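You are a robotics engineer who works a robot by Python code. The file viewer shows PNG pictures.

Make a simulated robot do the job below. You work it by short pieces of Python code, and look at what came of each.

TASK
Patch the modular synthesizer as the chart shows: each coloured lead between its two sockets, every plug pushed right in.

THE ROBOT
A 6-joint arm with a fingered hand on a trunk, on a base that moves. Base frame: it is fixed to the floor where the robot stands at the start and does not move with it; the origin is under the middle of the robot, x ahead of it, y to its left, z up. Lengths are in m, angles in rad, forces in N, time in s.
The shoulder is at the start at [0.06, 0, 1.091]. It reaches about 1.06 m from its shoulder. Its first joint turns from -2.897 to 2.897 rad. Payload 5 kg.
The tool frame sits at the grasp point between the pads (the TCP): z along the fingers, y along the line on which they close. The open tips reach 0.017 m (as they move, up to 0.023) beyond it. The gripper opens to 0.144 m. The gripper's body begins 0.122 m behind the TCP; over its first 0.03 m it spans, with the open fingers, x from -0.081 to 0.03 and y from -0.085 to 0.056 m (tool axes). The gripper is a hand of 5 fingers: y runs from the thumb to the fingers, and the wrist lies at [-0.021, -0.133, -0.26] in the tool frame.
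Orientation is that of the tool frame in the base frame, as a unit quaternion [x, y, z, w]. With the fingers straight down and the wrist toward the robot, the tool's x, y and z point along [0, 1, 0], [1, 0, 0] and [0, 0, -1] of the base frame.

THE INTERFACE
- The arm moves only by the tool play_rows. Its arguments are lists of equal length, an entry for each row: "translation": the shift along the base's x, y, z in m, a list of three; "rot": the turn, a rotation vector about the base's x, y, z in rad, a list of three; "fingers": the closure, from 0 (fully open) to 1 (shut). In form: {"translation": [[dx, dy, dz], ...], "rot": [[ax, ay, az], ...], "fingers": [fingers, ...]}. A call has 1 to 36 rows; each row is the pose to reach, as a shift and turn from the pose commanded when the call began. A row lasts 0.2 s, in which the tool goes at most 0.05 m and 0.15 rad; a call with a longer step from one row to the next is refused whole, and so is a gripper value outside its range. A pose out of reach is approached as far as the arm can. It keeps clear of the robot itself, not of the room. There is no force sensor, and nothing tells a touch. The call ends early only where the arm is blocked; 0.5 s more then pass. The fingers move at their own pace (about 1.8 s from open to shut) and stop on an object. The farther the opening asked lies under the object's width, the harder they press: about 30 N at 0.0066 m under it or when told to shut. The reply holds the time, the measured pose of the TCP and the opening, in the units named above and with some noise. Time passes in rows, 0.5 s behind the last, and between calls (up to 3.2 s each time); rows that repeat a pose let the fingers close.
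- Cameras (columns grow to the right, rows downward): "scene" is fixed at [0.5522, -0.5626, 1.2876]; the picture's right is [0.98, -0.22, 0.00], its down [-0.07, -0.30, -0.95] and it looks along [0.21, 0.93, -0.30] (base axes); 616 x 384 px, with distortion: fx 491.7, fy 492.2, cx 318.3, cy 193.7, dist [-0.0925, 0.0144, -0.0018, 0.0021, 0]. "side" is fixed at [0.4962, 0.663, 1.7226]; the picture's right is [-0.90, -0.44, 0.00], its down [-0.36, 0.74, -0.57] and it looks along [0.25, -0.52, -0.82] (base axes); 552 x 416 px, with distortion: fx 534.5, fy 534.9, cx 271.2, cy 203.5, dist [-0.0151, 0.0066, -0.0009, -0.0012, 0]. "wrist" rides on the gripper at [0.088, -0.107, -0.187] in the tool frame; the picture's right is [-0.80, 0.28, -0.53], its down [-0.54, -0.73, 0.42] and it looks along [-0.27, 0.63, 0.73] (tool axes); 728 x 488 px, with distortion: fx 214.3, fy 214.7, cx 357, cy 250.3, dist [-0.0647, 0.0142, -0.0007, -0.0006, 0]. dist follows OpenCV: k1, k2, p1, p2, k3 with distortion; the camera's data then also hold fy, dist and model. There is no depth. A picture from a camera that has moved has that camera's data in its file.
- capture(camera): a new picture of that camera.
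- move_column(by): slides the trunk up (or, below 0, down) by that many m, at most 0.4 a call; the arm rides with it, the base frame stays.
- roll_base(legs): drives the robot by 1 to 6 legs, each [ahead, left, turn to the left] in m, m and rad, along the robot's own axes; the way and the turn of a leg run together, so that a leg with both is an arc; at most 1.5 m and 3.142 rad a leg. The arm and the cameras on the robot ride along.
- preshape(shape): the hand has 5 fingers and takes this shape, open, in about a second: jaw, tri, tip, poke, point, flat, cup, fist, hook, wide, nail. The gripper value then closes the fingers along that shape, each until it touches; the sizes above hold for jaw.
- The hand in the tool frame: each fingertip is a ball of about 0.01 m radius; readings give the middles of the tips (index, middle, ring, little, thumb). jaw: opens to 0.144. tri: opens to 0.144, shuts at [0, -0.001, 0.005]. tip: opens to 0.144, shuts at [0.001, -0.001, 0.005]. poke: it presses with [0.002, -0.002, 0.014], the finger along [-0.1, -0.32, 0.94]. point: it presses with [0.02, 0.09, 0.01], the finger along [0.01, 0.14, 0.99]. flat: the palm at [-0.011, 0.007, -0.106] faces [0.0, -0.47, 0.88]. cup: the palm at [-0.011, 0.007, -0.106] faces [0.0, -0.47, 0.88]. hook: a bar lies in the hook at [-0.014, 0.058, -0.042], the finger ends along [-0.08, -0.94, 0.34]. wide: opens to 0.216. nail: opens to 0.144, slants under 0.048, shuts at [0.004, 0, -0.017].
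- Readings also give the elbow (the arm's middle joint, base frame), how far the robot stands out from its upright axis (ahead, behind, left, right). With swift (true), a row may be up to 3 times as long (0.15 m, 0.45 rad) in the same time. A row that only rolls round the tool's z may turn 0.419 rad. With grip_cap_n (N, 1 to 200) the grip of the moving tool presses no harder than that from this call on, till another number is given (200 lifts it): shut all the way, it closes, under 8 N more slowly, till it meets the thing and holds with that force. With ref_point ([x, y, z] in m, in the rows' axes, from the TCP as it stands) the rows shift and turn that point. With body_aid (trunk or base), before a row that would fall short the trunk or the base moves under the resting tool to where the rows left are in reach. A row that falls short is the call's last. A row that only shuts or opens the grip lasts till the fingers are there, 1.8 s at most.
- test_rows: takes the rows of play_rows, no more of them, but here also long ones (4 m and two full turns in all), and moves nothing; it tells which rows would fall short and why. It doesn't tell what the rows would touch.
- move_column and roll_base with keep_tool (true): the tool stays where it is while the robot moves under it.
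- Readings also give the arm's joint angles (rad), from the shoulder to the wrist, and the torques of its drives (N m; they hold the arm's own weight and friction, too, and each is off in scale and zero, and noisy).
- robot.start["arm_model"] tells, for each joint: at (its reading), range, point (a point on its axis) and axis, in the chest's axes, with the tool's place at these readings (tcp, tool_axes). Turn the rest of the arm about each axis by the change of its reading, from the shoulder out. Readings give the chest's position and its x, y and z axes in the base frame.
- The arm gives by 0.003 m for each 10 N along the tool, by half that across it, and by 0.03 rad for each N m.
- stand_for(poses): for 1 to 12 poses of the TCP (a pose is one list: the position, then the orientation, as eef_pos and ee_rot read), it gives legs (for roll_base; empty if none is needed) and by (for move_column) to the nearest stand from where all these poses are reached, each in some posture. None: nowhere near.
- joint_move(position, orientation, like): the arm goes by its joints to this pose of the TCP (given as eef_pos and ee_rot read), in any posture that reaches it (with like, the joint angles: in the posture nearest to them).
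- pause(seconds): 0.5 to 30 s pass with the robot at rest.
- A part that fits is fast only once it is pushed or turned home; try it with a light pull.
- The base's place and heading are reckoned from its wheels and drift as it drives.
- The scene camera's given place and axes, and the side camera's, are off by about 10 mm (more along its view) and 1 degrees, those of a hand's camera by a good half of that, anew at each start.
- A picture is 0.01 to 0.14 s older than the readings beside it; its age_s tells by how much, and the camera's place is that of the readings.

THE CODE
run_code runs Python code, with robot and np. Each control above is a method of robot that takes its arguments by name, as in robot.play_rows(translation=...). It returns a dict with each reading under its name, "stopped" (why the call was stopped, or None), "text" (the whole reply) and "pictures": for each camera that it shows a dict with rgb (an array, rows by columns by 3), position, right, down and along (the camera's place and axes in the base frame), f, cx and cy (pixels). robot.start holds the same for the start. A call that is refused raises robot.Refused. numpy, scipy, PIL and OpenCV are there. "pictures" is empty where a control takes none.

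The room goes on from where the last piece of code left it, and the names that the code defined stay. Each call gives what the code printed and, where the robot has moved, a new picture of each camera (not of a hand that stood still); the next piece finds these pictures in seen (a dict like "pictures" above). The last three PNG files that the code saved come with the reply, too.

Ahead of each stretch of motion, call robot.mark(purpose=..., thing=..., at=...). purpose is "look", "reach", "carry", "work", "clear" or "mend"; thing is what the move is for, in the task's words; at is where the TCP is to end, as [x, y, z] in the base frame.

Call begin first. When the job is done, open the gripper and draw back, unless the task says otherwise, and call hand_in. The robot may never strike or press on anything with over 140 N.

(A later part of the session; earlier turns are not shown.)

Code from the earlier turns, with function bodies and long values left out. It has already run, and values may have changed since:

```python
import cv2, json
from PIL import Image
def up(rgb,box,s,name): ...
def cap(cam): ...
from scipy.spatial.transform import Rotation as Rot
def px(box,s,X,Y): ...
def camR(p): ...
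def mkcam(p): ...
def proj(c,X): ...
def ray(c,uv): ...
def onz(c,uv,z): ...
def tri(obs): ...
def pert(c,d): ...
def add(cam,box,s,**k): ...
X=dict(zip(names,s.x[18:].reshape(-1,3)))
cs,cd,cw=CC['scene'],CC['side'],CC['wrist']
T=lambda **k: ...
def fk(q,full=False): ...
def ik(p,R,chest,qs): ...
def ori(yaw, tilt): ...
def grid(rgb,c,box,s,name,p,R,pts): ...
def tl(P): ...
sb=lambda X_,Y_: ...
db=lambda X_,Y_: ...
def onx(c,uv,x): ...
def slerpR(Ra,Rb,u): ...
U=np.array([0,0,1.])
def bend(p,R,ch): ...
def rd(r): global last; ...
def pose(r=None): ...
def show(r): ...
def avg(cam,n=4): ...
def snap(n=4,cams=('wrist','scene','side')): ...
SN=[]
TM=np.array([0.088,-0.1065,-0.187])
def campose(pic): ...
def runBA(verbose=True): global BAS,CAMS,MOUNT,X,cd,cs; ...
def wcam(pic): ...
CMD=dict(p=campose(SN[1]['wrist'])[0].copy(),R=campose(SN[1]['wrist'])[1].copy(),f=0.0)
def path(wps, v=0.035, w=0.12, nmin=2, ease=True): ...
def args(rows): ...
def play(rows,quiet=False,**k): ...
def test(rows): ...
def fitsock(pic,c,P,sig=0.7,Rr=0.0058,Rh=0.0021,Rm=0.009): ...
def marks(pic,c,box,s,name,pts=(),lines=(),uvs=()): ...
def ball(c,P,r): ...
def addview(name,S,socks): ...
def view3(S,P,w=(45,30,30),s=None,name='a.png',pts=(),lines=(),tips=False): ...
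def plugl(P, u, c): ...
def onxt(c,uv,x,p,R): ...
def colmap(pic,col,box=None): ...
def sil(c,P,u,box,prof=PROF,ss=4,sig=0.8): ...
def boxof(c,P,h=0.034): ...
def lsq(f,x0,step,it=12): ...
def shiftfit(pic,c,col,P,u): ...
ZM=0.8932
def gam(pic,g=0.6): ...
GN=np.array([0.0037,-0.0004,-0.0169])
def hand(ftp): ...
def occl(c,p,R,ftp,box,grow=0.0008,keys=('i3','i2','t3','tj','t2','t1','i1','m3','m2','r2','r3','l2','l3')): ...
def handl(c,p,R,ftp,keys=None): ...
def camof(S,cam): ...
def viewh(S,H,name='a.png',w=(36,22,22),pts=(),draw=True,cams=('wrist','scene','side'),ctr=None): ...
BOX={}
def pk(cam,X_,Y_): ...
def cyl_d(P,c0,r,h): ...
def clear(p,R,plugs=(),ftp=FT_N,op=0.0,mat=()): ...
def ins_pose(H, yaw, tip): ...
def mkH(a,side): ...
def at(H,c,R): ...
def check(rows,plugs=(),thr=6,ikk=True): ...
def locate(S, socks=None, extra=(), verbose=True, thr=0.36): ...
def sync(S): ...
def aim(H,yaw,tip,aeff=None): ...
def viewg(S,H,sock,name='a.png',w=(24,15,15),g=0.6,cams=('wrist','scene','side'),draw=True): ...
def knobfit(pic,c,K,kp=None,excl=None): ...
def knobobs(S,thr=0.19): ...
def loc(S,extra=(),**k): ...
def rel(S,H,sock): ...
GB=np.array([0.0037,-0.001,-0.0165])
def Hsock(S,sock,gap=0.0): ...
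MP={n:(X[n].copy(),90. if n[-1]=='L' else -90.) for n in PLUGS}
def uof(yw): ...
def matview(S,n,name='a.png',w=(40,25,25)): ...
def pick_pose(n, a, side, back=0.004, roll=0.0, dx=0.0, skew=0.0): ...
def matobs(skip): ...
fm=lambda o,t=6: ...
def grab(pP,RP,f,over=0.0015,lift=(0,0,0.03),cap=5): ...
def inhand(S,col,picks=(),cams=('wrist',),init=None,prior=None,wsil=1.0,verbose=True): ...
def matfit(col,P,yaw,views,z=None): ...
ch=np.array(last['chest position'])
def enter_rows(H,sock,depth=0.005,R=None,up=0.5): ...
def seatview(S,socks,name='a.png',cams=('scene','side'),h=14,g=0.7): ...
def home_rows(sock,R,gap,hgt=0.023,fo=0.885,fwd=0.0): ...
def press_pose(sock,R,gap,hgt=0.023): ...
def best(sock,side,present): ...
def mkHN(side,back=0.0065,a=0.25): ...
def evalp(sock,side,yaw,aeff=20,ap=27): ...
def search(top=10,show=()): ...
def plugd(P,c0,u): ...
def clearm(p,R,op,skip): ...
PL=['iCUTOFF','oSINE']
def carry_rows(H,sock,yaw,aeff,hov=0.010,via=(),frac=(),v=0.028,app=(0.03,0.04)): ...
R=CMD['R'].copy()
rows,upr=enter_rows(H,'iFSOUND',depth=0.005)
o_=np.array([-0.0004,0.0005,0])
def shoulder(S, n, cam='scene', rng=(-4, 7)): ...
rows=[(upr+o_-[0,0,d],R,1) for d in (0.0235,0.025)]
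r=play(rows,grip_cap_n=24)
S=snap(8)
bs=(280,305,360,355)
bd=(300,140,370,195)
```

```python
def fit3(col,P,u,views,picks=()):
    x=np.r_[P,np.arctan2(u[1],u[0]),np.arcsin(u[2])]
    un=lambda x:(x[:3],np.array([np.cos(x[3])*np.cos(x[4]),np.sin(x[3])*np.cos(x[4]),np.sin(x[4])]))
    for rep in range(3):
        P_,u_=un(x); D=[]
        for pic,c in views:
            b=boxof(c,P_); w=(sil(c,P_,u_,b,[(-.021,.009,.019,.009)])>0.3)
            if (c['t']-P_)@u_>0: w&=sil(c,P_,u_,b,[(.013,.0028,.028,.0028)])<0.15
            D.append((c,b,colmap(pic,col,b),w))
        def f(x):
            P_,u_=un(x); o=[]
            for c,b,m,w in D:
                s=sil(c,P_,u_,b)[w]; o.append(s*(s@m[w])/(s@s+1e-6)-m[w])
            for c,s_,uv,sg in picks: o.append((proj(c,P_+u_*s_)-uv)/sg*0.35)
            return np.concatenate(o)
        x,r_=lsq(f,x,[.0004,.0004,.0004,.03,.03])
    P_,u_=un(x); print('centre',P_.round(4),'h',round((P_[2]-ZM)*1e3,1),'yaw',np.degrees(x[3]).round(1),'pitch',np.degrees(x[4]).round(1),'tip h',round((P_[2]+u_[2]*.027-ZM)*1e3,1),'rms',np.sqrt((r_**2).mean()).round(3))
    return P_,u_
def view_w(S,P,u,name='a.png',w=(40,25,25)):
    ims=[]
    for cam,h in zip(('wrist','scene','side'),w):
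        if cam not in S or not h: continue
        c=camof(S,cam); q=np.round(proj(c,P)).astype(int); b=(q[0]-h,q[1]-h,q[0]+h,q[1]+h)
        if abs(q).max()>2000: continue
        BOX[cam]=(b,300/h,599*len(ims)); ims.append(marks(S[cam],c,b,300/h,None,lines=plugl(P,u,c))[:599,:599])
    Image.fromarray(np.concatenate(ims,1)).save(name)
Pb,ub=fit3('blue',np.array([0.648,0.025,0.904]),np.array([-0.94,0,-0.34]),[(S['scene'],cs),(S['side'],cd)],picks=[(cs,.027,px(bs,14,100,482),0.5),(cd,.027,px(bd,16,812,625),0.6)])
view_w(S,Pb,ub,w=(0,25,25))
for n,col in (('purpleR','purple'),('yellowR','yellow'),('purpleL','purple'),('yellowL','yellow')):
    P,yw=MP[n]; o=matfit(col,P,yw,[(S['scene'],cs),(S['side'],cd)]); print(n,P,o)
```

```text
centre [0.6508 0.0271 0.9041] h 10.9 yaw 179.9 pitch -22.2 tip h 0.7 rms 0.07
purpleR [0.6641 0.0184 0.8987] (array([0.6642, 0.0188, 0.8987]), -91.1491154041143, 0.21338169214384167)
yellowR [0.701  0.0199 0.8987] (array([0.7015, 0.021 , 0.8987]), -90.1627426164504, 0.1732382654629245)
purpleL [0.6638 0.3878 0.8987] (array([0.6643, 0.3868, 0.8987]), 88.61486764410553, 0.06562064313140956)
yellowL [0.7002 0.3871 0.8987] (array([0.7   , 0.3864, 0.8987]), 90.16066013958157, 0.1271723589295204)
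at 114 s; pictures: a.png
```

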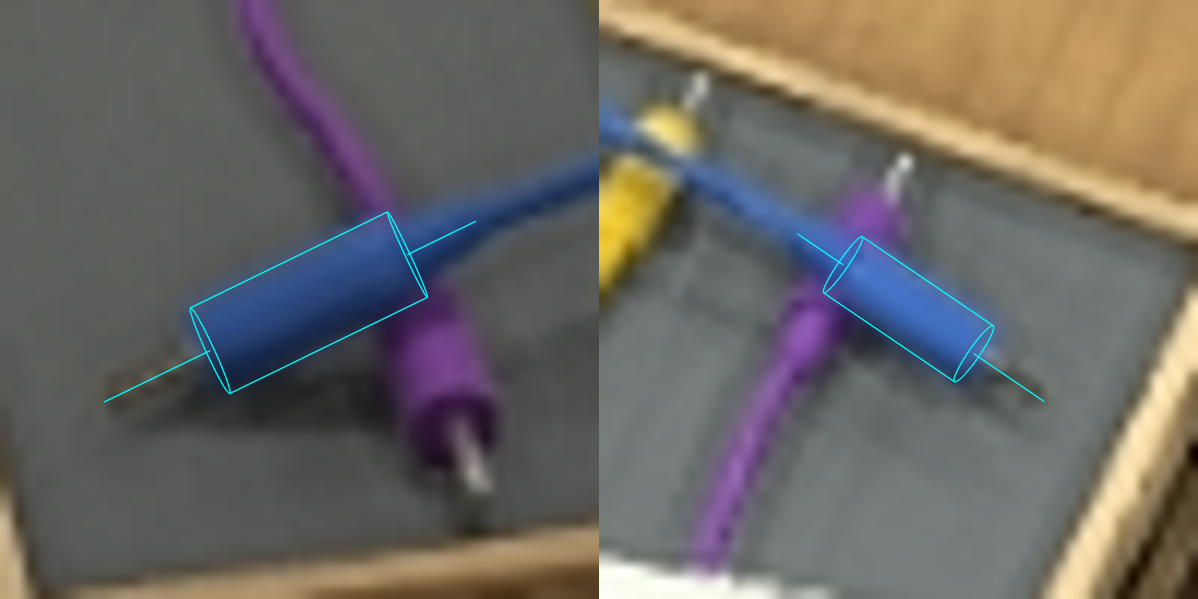

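```python
def pick3(P,u,a,side,back=0.002,d=0.005,skew=0.0,roll=0.0):
    yw=np.degrees(np.arctan2(u[1],u[0])); pitch=-np.degrees(np.arcsin(u[2])); R=ori(yw-90*side+skew,(a-pitch)*side)
    R=Rot.from_rotvec(np.cross(R[:,1],U)*np.radians(roll)).as_matrix()@R
    ar=np.radians(a); ut=np.array([side*np.cos(ar),0,np.sin(ar)]); dn=np.array([-side*np.sin(ar),0,np.cos(ar)]); Pt=GB+dn*d+ut*back
    return P-R@Pt,R,(Pt,ut)
MP.pop('blueL',None); MP.pop('blueR',None)
pP,RP,Hp=pick3(Pb,ub,18,1,back=0.002,d=0.0052); print(pP,Hp,fm(clearm(pP,RP,0.018,''),8))
q,e=ik(pP,RP,ch,[0.5,-0.3,0,2,0.3,1.2,-1]); print(q,e)
pn=campose(S['wrist'])[0]; dcm=pn+[0.0017,-0.0002,-0.0008]
R=CMD['R'].copy(); bk=-R[:,2]; hov=pP+[0,0,0.026]; fP=0.86
rows0=[(dcm+[0,0,-0.001],R,1.0),(dcm+[0,0,0.002],R,0.92),(dcm+[0,0,0.005]+bk*0.004,R,0.90)]
CM=dict(CMD); CMD.update(p=rows0[-1][0],f=0.90)
w=[(dcm+bk*0.022+[0,0,0.016],R,0.88),(dcm+[-0.05,0.03,0.062],slerpR(R,RP,0.12),fP),(hov+[0.02,0.03,0.055],slerpR(R,RP,0.85),fP),(hov,RP,fP)]
rows=path(w,v=[0.014,0.028,0.035,0.022],w=0.125); CMD.update(CM)
PL=['iCUTOFF','oSINE','iFSOUND']
check(rows0+rows,PL); test(rows0+rows)
print([fm(clear(p_,R_,PL,op=0.012),4) for p_,R_,f_ in (rows0+rows)[:9]])
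q=np.array(last['joint angles'])
for p_,R_,f_ in rows0+rows:
    q,e=ik(p_,R_,ch,q); print(p_.round(3),q.round(2),round(e,4))
```

```text
[0.6556 0.0281 0.8934] (array([ 0.004 , -0.001 , -0.0109]), array([0.9511, 0.    , 0.309 ])) {'purpleR': (1.9, 't3'), 'mat': (6.9, 'i3')}
[ 0.7066  0.2974  0.      1.3495 -0.2909  2.2587 -3.002 ] 0.029311764229069028
rows 21 near {'case': (-1.2, 'i2', 0), 'knob': (2.4, 'i1', 0), 'iFSOUND': (-0.6, 't3', 0), 'oSINE': (5.4, 'palmA', 4)}
q end [ 0.7   0.29  1.29 -0.32  2.32 -3.    0.03] min|q6| 0.38 max step [0.09 0.09 0.09 0.52 0.22 0.52] ikerr 0.0345
would fall short: row 19, 20, 21 (row 19: joint 6 at its end (1 is at the shoulder); short by 0.023 m and 0.087 rad; another posture of the arm reaches the last pose; with body_aid the robot looks for a place from which the rows are in reach)
fingertips at the last pose, as now bent (base frame): [[0.647, 0.039, 0.935], [0.659, 0.026, 1.005], [0.682, 0.023, 1.016], [0.699, 0.022, 1.024], [0.651, 0.015, 0.937]]
[{'case': (-1.4, 'i2'), 'knob': (-3.3, 'i1')}, {'case': (1.6, 'i2'), 'knob': (-2.4, 'i1')}, {'knob': (1.5, 'i1')}, {'knob': (3.3, 'i1')}, {}, {}, {}, {}, {}]
[0.917 0.115 0.95 ] [ 0.04  0.04  0.    1.89 -1.8   0.39  0.34] 0.0
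[0.917 0.115 0.953] [ 0.04  0.04  0.    1.88 -1.78  0.39  0.32] 0.0
[0.915 0.118 0.957] [ 0.04  0.03  0.    1.88 -1.75  0.39  0.29] 0.0
[0.915 0.121 0.959] [ 0.03  0.03  0.    1.88 -1.74  0.4   0.27] 0.0
[0.912 0.127 0.966] [ 0.02  0.02  0.    1.88 -1.69  0.42  0.22] 0.0
[0.904 0.135 0.979] [ 0.01 -0.01  0.    1.87 -1.53  0.41  0.06] 0.0
[0.886 0.142 1.002] [ 0.03 -0.08  0.    1.84 -1.02  0.39 -0.46] 0.0
[0.864 0.145 1.013] [ 0.07 -0.14  0.    1.82 -0.57  0.44 -0.94] 0.0
[0.842 0.142 1.012] [ 0.14 -0.17  0.    1.8  -0.18  0.56 -1.4 ] 0.0
[0.818 0.136 1.01 ] [ 0.23 -0.19  0.    1.77  0.04  0.74 -1.73] 0.0
[0.794 0.128 1.008] [ 0.32 -0.19  0.    1.73  0.14  0.94 -1.97] 0.0
[0.769 0.117 1.004] [ 0.42 -0.16  0.    1.68  0.18  1.16 -2.16] 0.0
[0.745 0.105 0.999] [ 0.5  -0.13  0.    1.62  0.16  1.39 -2.33] 0.0
[0.722 0.092 0.994] [ 0.58 -0.07  0.    1.55  0.11  1.6  -2.48] 0.0
[0.703 0.08  0.988] [ 0.64  0.    0.    1.48  0.03  1.82 -2.62] 0.0
[0.687 0.068 0.981] [ 0.68  0.08  0.    1.39 -0.07  2.03 -2.77] 0.0
[0.675 0.058 0.974] [ 0.7   0.17  0.    1.3  -0.2   2.23 -2.91] 0.0
[0.667 0.048 0.961] [ 0.71  0.22  0.    1.27 -0.28  2.33 -3.  ] 0.003
[0.66  0.038 0.942] [ 0.71  0.25  0.    1.29 -0.3   2.33 -3.  ] 0.0189
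[0.657 0.031 0.926] [ 0.71  0.28  0.    1.3  -0.31  2.32 -3.  ] 0.03
[0.656 0.028 0.919] [ 0.7   0.29  0.    1.3  -0.32  2.32 -3.  ] 0.0343
at 114 s; pictures: scene, wrist, side
```

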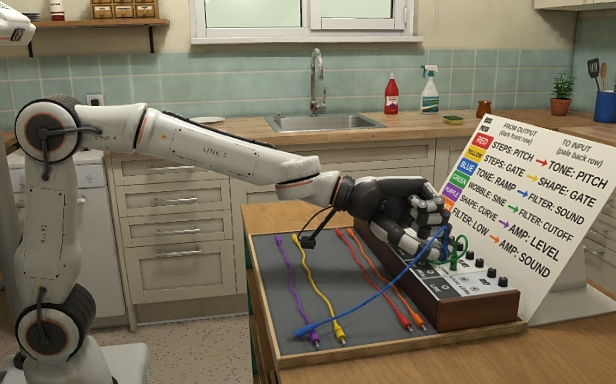

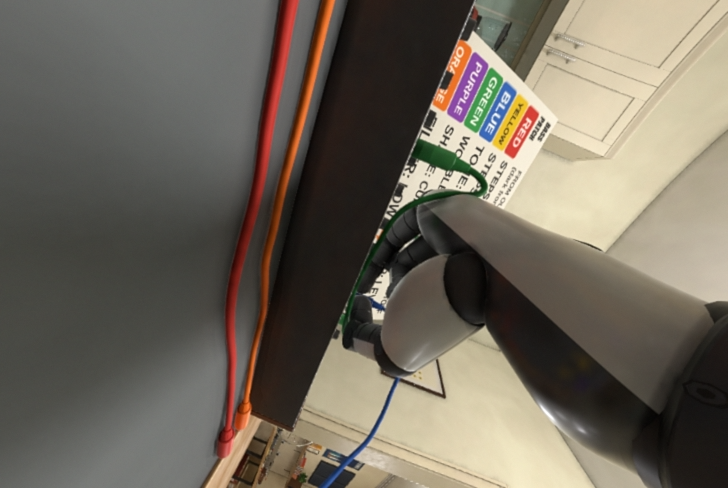

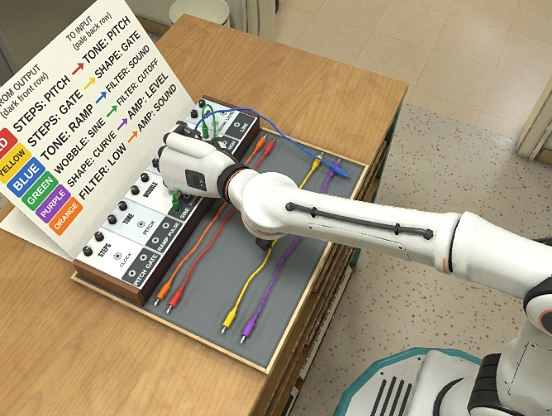

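```python
pP,RP,Hp=pick3(Pb,ub,18,1,back=0.002,d=0.0052,skew=-16); print(fm(clearm(pP,RP,0.02,''),8))
hov=pP+[0,0,0.026]; fP=0.855
rows0=[(dcm+[0,0,-0.0005],R,1.0),(dcm+[0,0,0.003],R,0.95),(dcm+[0,0,0.008],R,0.91),(dcm+[0,0,0.012]+bk*0.003,R,0.89)]
CM=dict(CMD); CMD.update(p=rows0[-1][0],f=0.89)
w=[(dcm+bk*0.02+[0,0,0.022],R,0.88),(dcm+[-0.05,0.025,0.062],slerpR(R,RP,0.08),fP),(hov+[0.02,0.03,0.055],slerpR(R,RP,0.85),fP),(hov,RP,fP)]
rows=path(w,v=[0.014,0.028,0.035,0.022],w=0.12); CMD.update(CM)
check(rows0+rows,PL); test(rows0+rows)
robot.mark(purpose='clear',thing='blue plug in FILTER: SOUND',at=rows[3][0].tolist())
play(rows0+rows[:4],quiet=True)
S=snap(5); print('shoulder',shoulder(S,'iFSOUND'),shoulder(S,'iFSOUND','side')); seatview(S,['iFSOUND','iCUTOFF'],'b.png')
```

```text
{'purpleR': (1.7, 'i3'), 'mat': (6.9, 'i3')}
rows 22 near {'case': (-0.7, 'i2', 0), 'knob': (2.5, 'i1', 0), 'iFSOUND': (-0.6, 't3', 0)}
q end [ 0.78  0.27  1.33 -0.2   2.24 -2.84  0.  ] min|q6| 0.38 max step [0.1  0.08 0.08 0.44 0.21 0.48] ikerr 0.0
every row is in reach
fingertips at the last pose, as now bent (base frame): [[0.651, 0.039, 0.935], [0.658, 0.023, 1.005], [0.68, 0.014, 1.016], [0.695, 0.008, 1.024], [0.648, 0.015, 0.937]]
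shoulder (-1.0, 5.3) (6.75, 5.6)
at 116 s; pictures: scene, wrist, side, b.png
```

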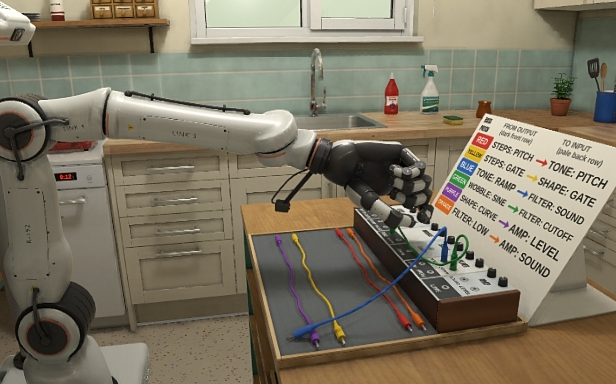

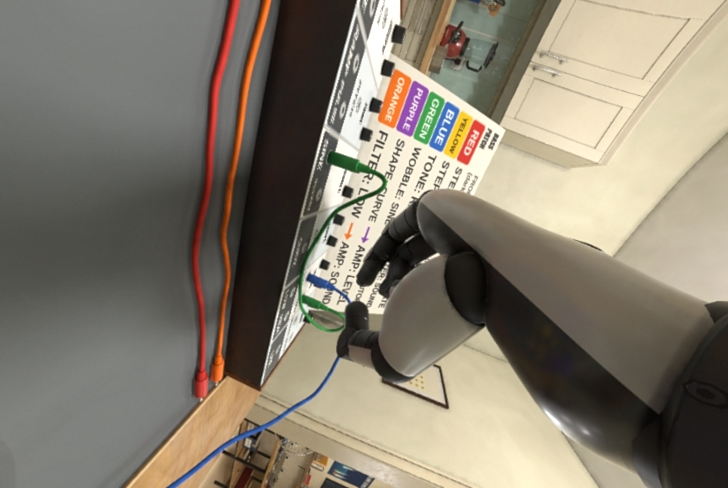

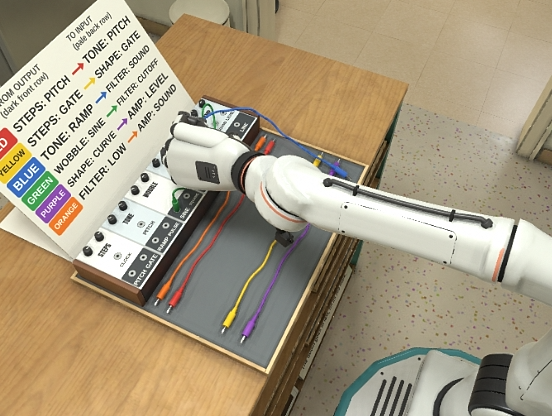

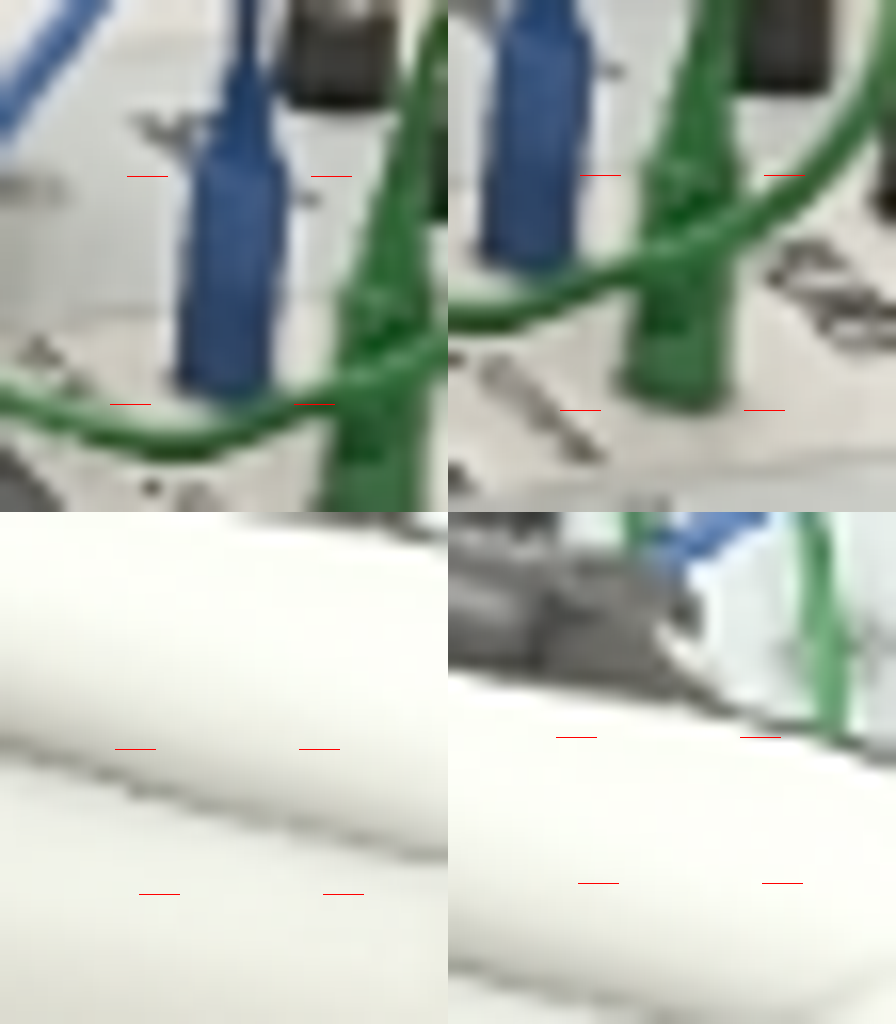

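```python
robot.mark(purpose='reach',thing='blue lead, second plug',at=pP.tolist())
r=play(rows[4:])
S=snap(5); locate(S,extra=knobobs(S))
Pb2,ub2=fit3('blue',Pb,ub,[(S['scene'],cs),(S['side'],cd)])
view_w(S,Pb,ub,w=(30,25,25))
p,R_=campose(S['wrist']); print(p-CMD['p']); view3(S,p+R_@GN,w=(30,25,25),tips=True,name='b.png')
```

```text
t 119.9 rows 14 pos [0.6527 0.0261 0.9212] err mm [-2.9 -0.7  1.8] rot err [-0.006  0.003  0.005] open 0.0203 idx [ 0.0039  0.0209 -0.0159] thumb [ 0.0025 -0.0221 -0.0175] q [0.784, 0.257, 0.0, 1.333, -0.209, 2.25, -2.848] chest [0.1767, 0.2786, 0.8201]
locate [-0.1  0.3  0.3  3.1 -2.1  1.7] {'iCLOCK': [0.0, -0.1]}
centre [0.6503 0.0262 0.9019] h 8.7 yaw 178.5 pitch -28.8 tip h -4.4 rms 0.21
[-0.0026 -0.0007  0.0003]
at 120 s; pictures: scene, wrist, side, a.png, b.png
```

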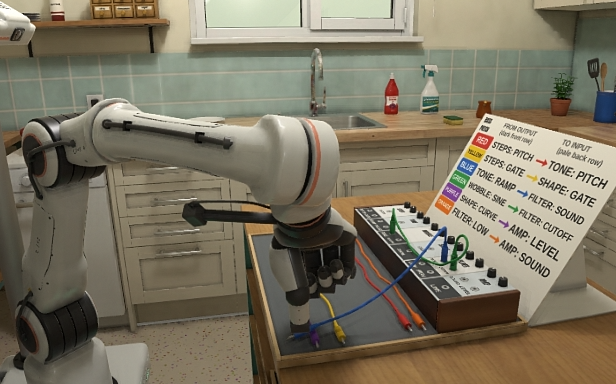

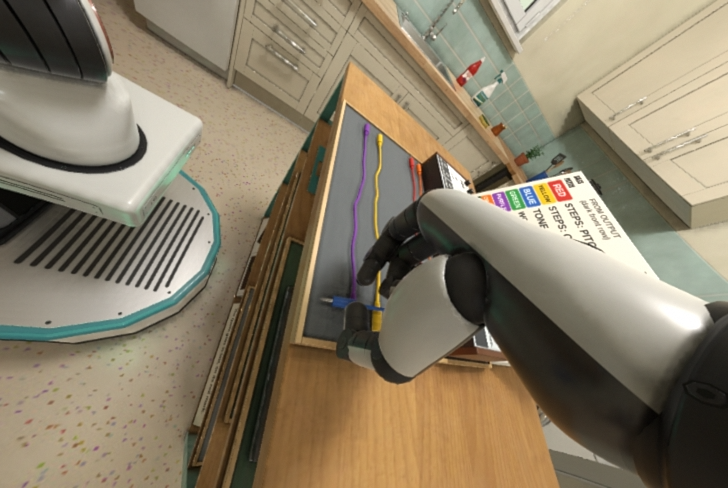

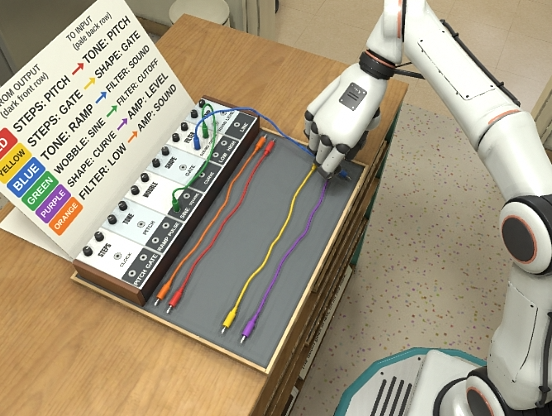

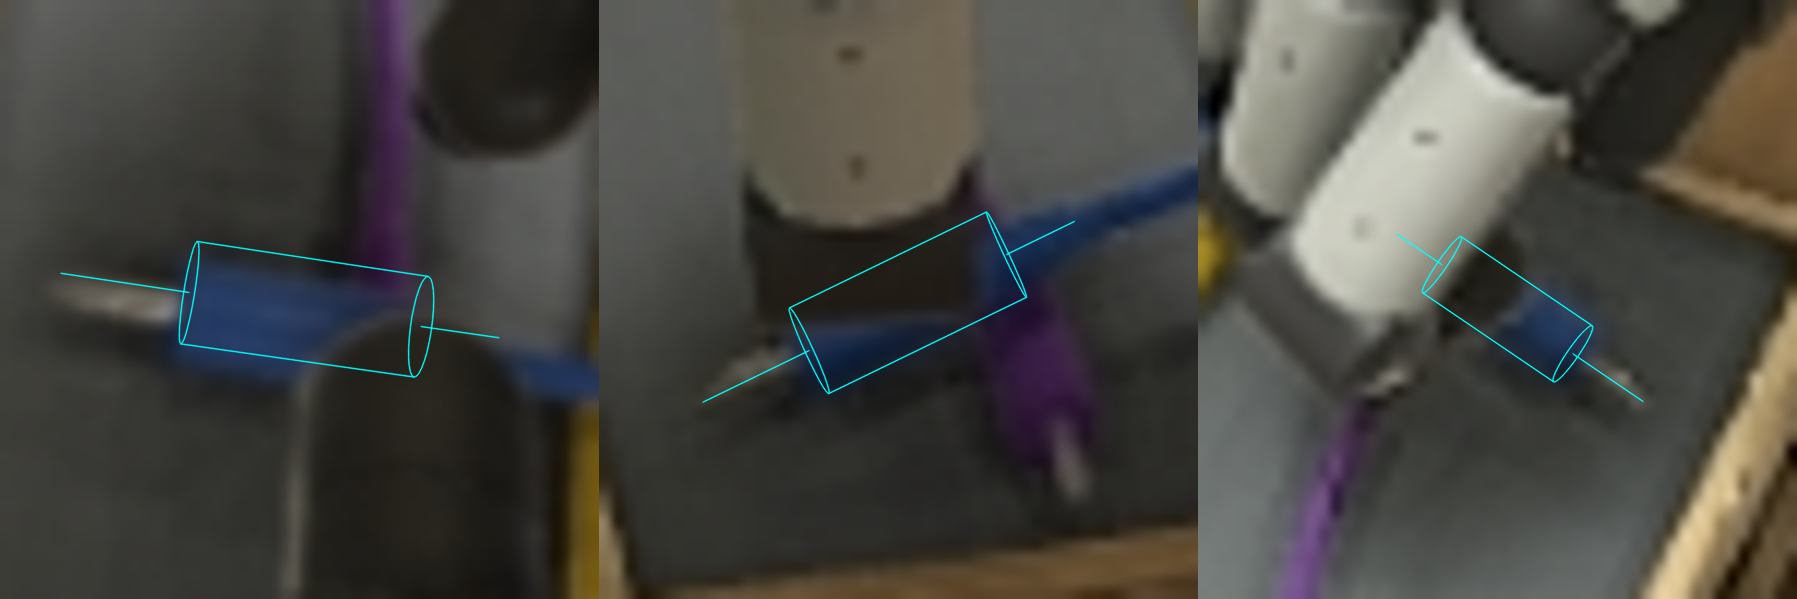

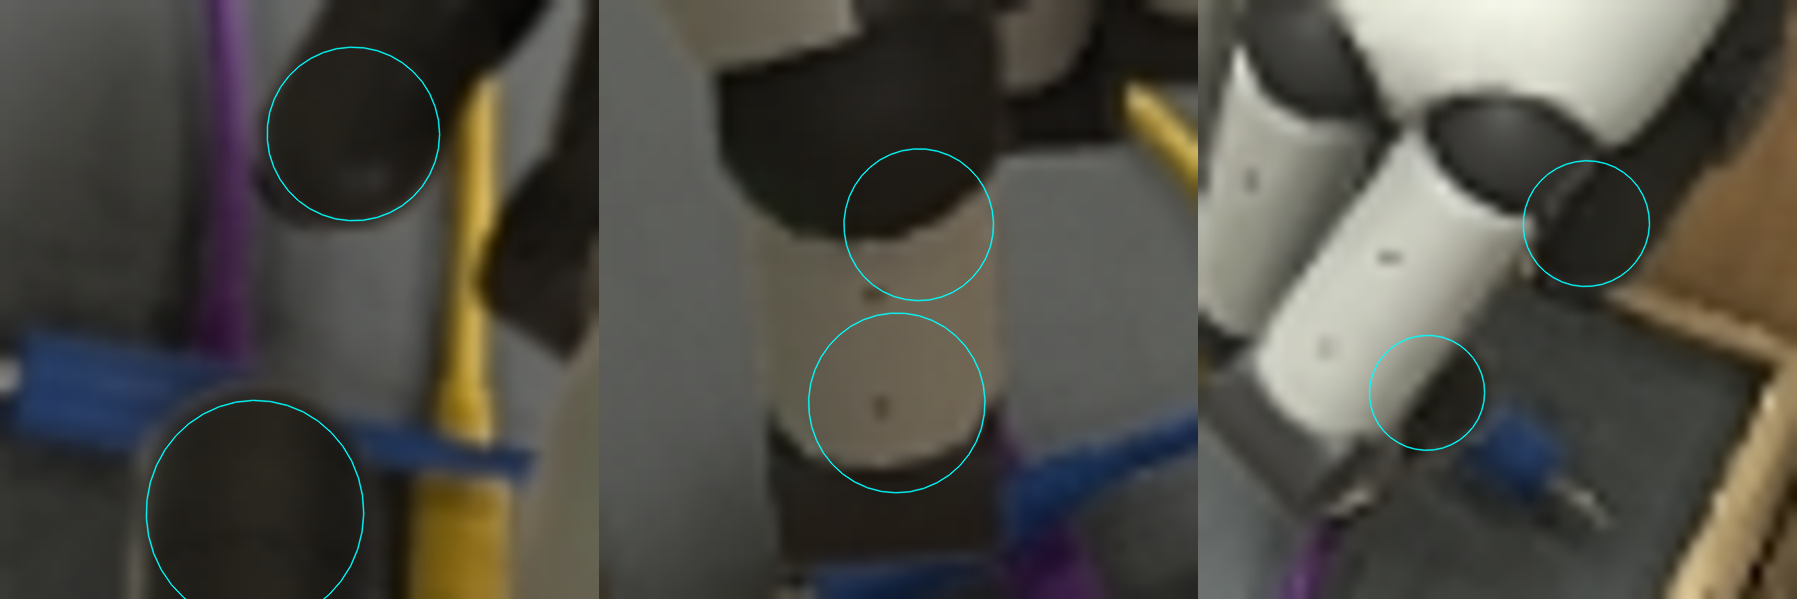

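```python
pP2=pP+[0.0005,-0.0015,0]
L=grab(pP2,RP,fP,over=0.0)
r=play([(CMD['p'],CMD['R'],1.0)]*2,grip_cap_n=15)
robot.mark(purpose='carry',thing='blue lead, second plug to TONE: RAMP',at=(X['oRAMP']+[0,0,0.04]).tolist())
p=CMD['p'].copy(); L=[(p+np.array([0.012*k*k,0.012*k*k,0.032*k]),RP,1.0) for k in (0.15,0.4,0.7,1.0)]
r=play(L)
S=snap(5)
H=inhand(S,'blue',cams=('wrist','side','scene'),init=Hp)
viewg(S,H,'oRAMP',w=(24,20,18))
```

```text
t 122.1 rows 6 pos [0.6527 0.0262 0.8939] err mm [-3.4  0.9  0.5] rot err [-0.01   0.002  0.007] open 0.0203 idx [ 0.0039  0.0209 -0.0159] thumb [ 0.0025 -0.0221 -0.0175] q [0.784, 0.257, 0.0, 1.398, -0.164, 2.162, -2.829] chest [0.1767, 0.2786, 0.8201]
 torques [-0.22, -24.69, -0.65, -15.81, 2.08, 1.89, 0.21]
t 123.4 rows 1 pos [0.6543 0.0258 0.8942] err mm [-1.8  0.5  0.8] rot err [-0.01   0.002  0.007] open 0.0049 idx [ 0.0047  0.0104 -0.0167] thumb [ 0.003  -0.0152 -0.0203] q [0.782, 0.258, 0.0, 1.396, -0.162, 2.162, -2.827] chest [0.1767, 0.2786, 0.8201]
t 124.3 rows 2 pos [0.6543 0.0258 0.8943] err mm [-1.8  0.5  0.9] rot err [-0.01   0.002  0.007] open 0.0019 idx [ 0.0052  0.0097 -0.0147] thumb [ 0.0036 -0.0145 -0.0173] q [0.782, 0.258, 0.0, 1.396, -0.162, 2.162, -2.827] chest [0.1767, 0.2786, 0.8201]
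t 125.7 rows 4 pos [0.6659 0.0375 0.9261] err mm [-2.2  0.2  0.7] rot err [-0.008  0.003  0.007] open 0.0019 idx [ 0.0052  0.0097 -0.0147] thumb [ 0.0034 -0.014  -0.0177] q [0.752, 0.269, 0.0, 1.304, -0.201, 2.246, -2.808] chest [0.1768, 0.2786, 0.8201]
centre [ 3.3 -2.4 -8.9] a 25.1 b 3.8 tip [27.7 -0.6  2.5] pick res []
at 126 s; pictures: scene, wrist, side, a.png
```

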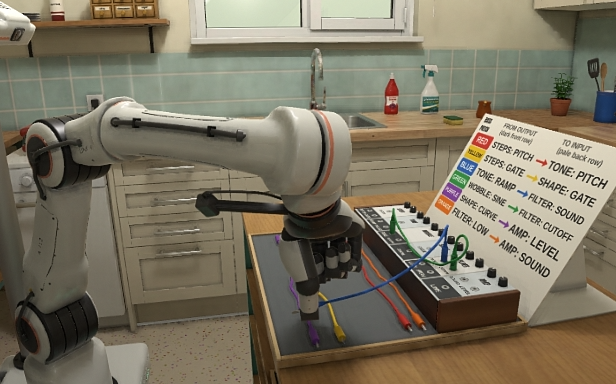

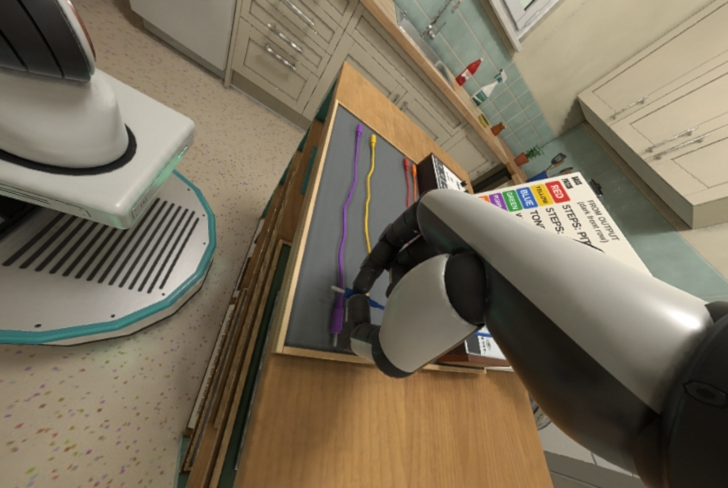

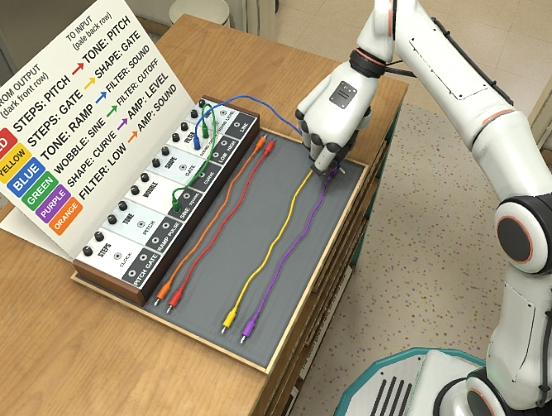

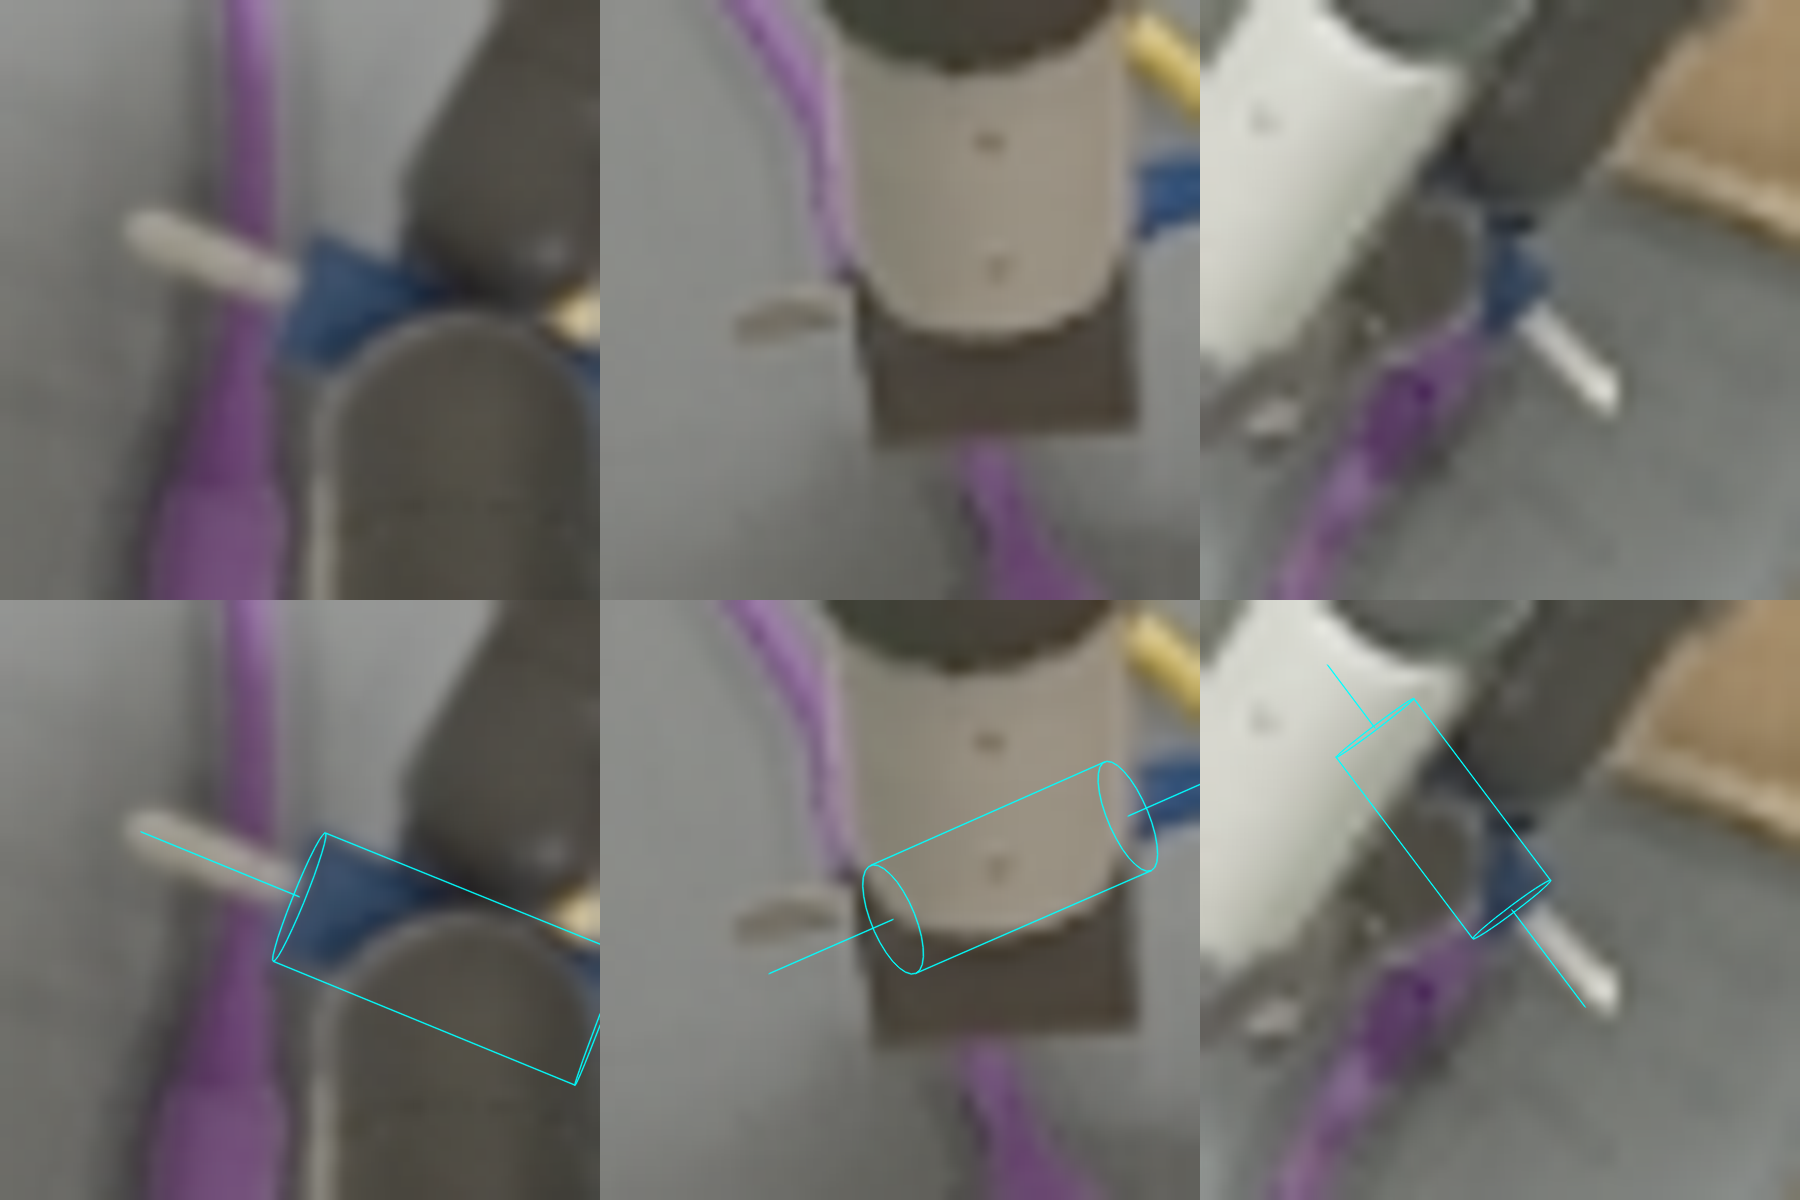

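```python
picks=[('wrist',.027,pk('wrist',130,226),0.25),('wrist',.013,pk('wrist',298,296),0.3),('scene',.027,pk('scene',740,333),1.0),('side',.027,pk('side',1614,405),1.0)]
H=inhand(S,'blue',cams=('wrist',),init=(np.array([.003,-.0022,-.009]),np.array([.95,0.02,.31])),picks=picks,wsil=0.3,prior=np.array([.003,.001,.0012,.15,.1]))
for yaw in (-5,0,5,10,15,20):
    p,R=aim(H,yaw,X['oRAMP']-[0,0,0.016],21); q,e=ik(p,R,ch,[-0.4,0.3,0,1.6,-1.9,1.4,0.1])
    print(yaw,q.round(2),round(e,4),fm(clear(p,R,PL,mat=matobs('')),12),(p+R@TM).round(3))
rows=carry_rows(H,'oRAMP',8,21,via=[(0.745,0.19,0.995)],frac=[0.45],app=(0.012,0.04))
pF,RF=rows[-1][:2]; R0=CMD['R']
rows=path([((0.73,0.17,0.99),slerpR(R0,RF,0.42),1.0),(pF+[-0.04,0.005,0.045],slerpR(R0,RF,0.95),1.0),(pF+[-0.004,0.001,0.016],RF,1.0),(pF,RF,1.0)],v=[0.028,0.028,0.02,0.012],w=0.12)
check(rows,PL); test(rows)
q=np.array(last['joint angles'])
for p_,R_,f_ in rows:
    q,e=ik(p_,R_,ch,q); print(p_.round(3),q.round(2),round(e,4))
```

```text
centre [ 3.8 -2.6 -9.1] a 16.7 b -0.2 tip [29.6 -2.7 -1.4] pick res [[0.2, 0.1], [-0.2, -0.2], [0.1, 1.1], [0.0, -1.1]]
-5 [-0.5   0.45  0.    1.35 -1.83  1.71 -0.09] 0.0 {'case': (3.3, 'i2'), 'knob': (10.5, 'i1')} [0.784 0.535 0.937]
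0 [-0.5   0.38  0.    1.45 -1.8   1.59 -0.03] 0.0 {'case': (3.3, 'i2')} [0.767 0.527 0.937]
5 [-0.5   0.32  0.    1.54 -1.78  1.48  0.02] 0.0 {'case': (3.3, 'i2')} [0.75  0.517 0.937]
10 [-0.49  0.26  0.    1.62 -1.77  1.36  0.06] 0.0 {'case': (3.3, 'i2')} [0.734 0.506 0.937]
15 [-0.48  0.2   0.    1.7  -1.76  1.24  0.1 ] 0.0 {'case': (3.3, 'i2')} [0.72  0.493 0.937]
20 [-0.47  0.14  0.    1.77 -1.76  1.12  0.14] 0.0 {'case': (3.3, 'i2')} [0.706 0.479 0.937]
rows 19 near {}
q end [-0.5   0.27  1.55 -1.76  1.42 -0.02  0.  ] min|q6| 0.98 max step [0.16 0.1  0.09 0.3  0.18 0.33] ikerr 0.0
every row is in reach
fingertips at the last pose, as now bent (base frame): [[0.88, 0.338, 0.98], [0.86, 0.393, 1.02], [0.857, 0.394, 1.045], [0.855, 0.394, 1.064], [0.856, 0.337, 0.983]]
[0.671 0.044 0.929] [ 0.74  0.23  0.    1.34 -0.15  2.18 -2.74] 0.0
[0.677 0.061 0.939] [ 0.7   0.15  0.    1.42 -0.07  2.03 -2.62] 0.0
[0.687 0.083 0.952] [ 0.65  0.05  0.    1.5   0.01  1.85 -2.46] 0.0
[0.697 0.105 0.964] [ 0.58 -0.05  0.    1.58  0.05  1.68 -2.3 ] 0.0
[0.708 0.128 0.974] [ 0.49 -0.13  0.    1.64  0.07  1.5  -2.12] 0.0
[0.719 0.15  0.983] [ 0.38 -0.2   0.    1.7   0.03  1.33 -1.92] 0.0
[0.731 0.172 0.99 ] [ 0.26 -0.25  0.    1.74 -0.06  1.18 -1.68] 0.0
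[0.743 0.196 0.997] [ 0.11 -0.27  0.    1.78 -0.23  1.05 -1.39] 0.0
[0.757 0.224 1.004] [-0.05 -0.27  0.    1.79 -0.49  0.98 -1.06] 0.0
[0.772 0.252 1.01 ] [-0.2  -0.23  0.    1.78 -0.79  0.99 -0.75] 0.0
[0.787 0.279 1.015] [-0.33 -0.17  0.    1.75 -1.06  1.07 -0.51] 0.0
[0.802 0.302 1.02 ] [-0.42 -0.08  0.    1.7  -1.29  1.18 -0.34] 0.0
[0.817 0.318 1.022] [-0.49  0.01  0.    1.64 -1.47  1.3  -0.24] 0.0
[0.832 0.326 1.024] [-0.52  0.11  0.    1.59 -1.63  1.4  -0.17] 0.0
[0.849 0.325 1.018] [-0.52  0.17  0.    1.55 -1.68  1.43 -0.14] 0.0
[0.865 0.323 1.003] [-0.51  0.23  0.    1.53 -1.72  1.43 -0.09] 0.0
[0.872 0.322 0.99 ] [-0.5   0.26  0.    1.53 -1.75  1.43 -0.05] 0.0
[0.874 0.321 0.982] [-0.5   0.27  0.    1.54 -1.76  1.42 -0.03] 0.0
[0.875 0.321 0.979] [-0.5   0.27  0.    1.55 -1.76  1.42 -0.02] 0.0
at 126 s; pictures: scene, wrist, side
```

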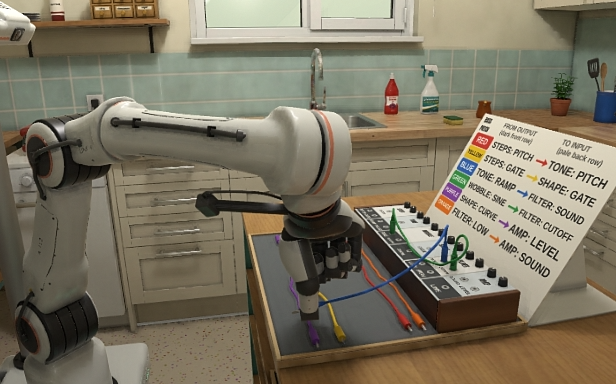

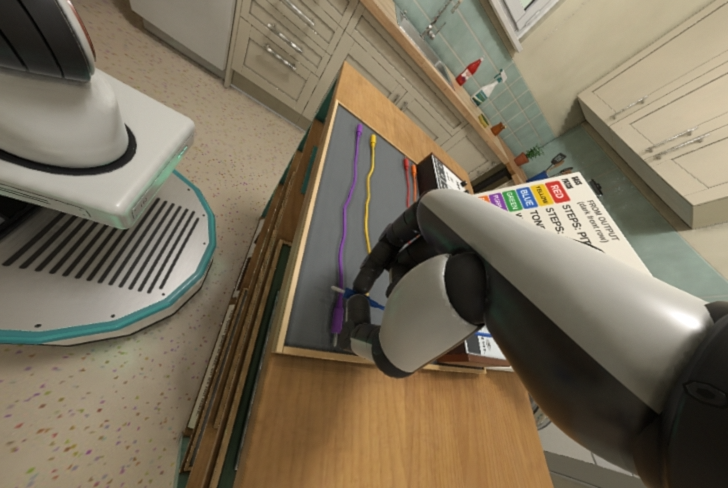

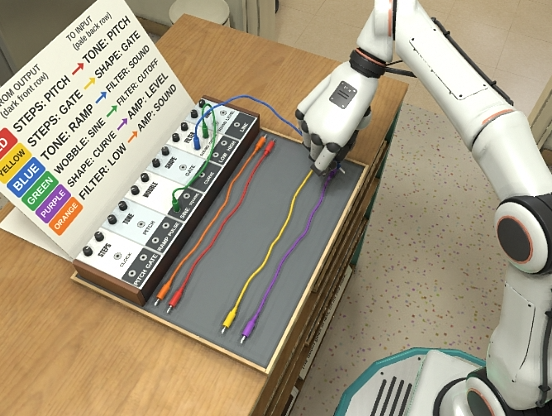

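```python
pF,RF=aim(H,15,X['oRAMP']+[0,0,0.009],20); R0=CMD['R']
rows=path([((0.73,0.17,0.99),slerpR(R0,RF,0.42),1.0),(pF+[-0.04,0.005,0.045],slerpR(R0,RF,0.95),1.0),(pF+[-0.004,0.001,0.016],RF,1.0),(pF,RF,1.0)],v=[0.028,0.028,0.02,0.012],w=0.12)
check(rows,PL)
r=play(rows); print(r['joint torques'])
S=snap(6); locate(S,extra=knobobs(S))
rel(S,H,'oRAMP')
viewg(S,H,'oRAMP',w=(24,15,15))
```

```text
rows 19 near {}
q end [-0.49  0.18  1.66 -1.75  1.26  0.04  0.  ] min|q6| 0.91 max step [0.16 0.1  0.09 0.3  0.17 0.34] ikerr 0.0
t 130.6 rows 19 pos [0.8734 0.3217 0.9782] err mm [-2.5 -0.2  0.2] rot err [-0.005  0.004 -0.001] open 0.0023 idx [ 0.0052  0.0097 -0.0147] thumb [ 0.0034 -0.014  -0.0177] q [-0.485, 0.176, 0.0, 1.67, -1.756, 1.267, 0.035] chest [0.1768, 0.2796, 0.8205]
[0.21, -24.38, -0.58, -18.02, -2.99, -0.43, 0.3]
locate [ 0.1 -0.4  1.3  0.1 -1.6  0.2] {'k1': [0.0, 0.2], 'k3': [0.1, -0.1]}
tip-socket [-2.83  0.82  8.88] lean deg [-0.8  3. ] hand-cmd [-2.8  0.9 -0.1]
at 131 s; pictures: scene, wrist, side, a.png
```

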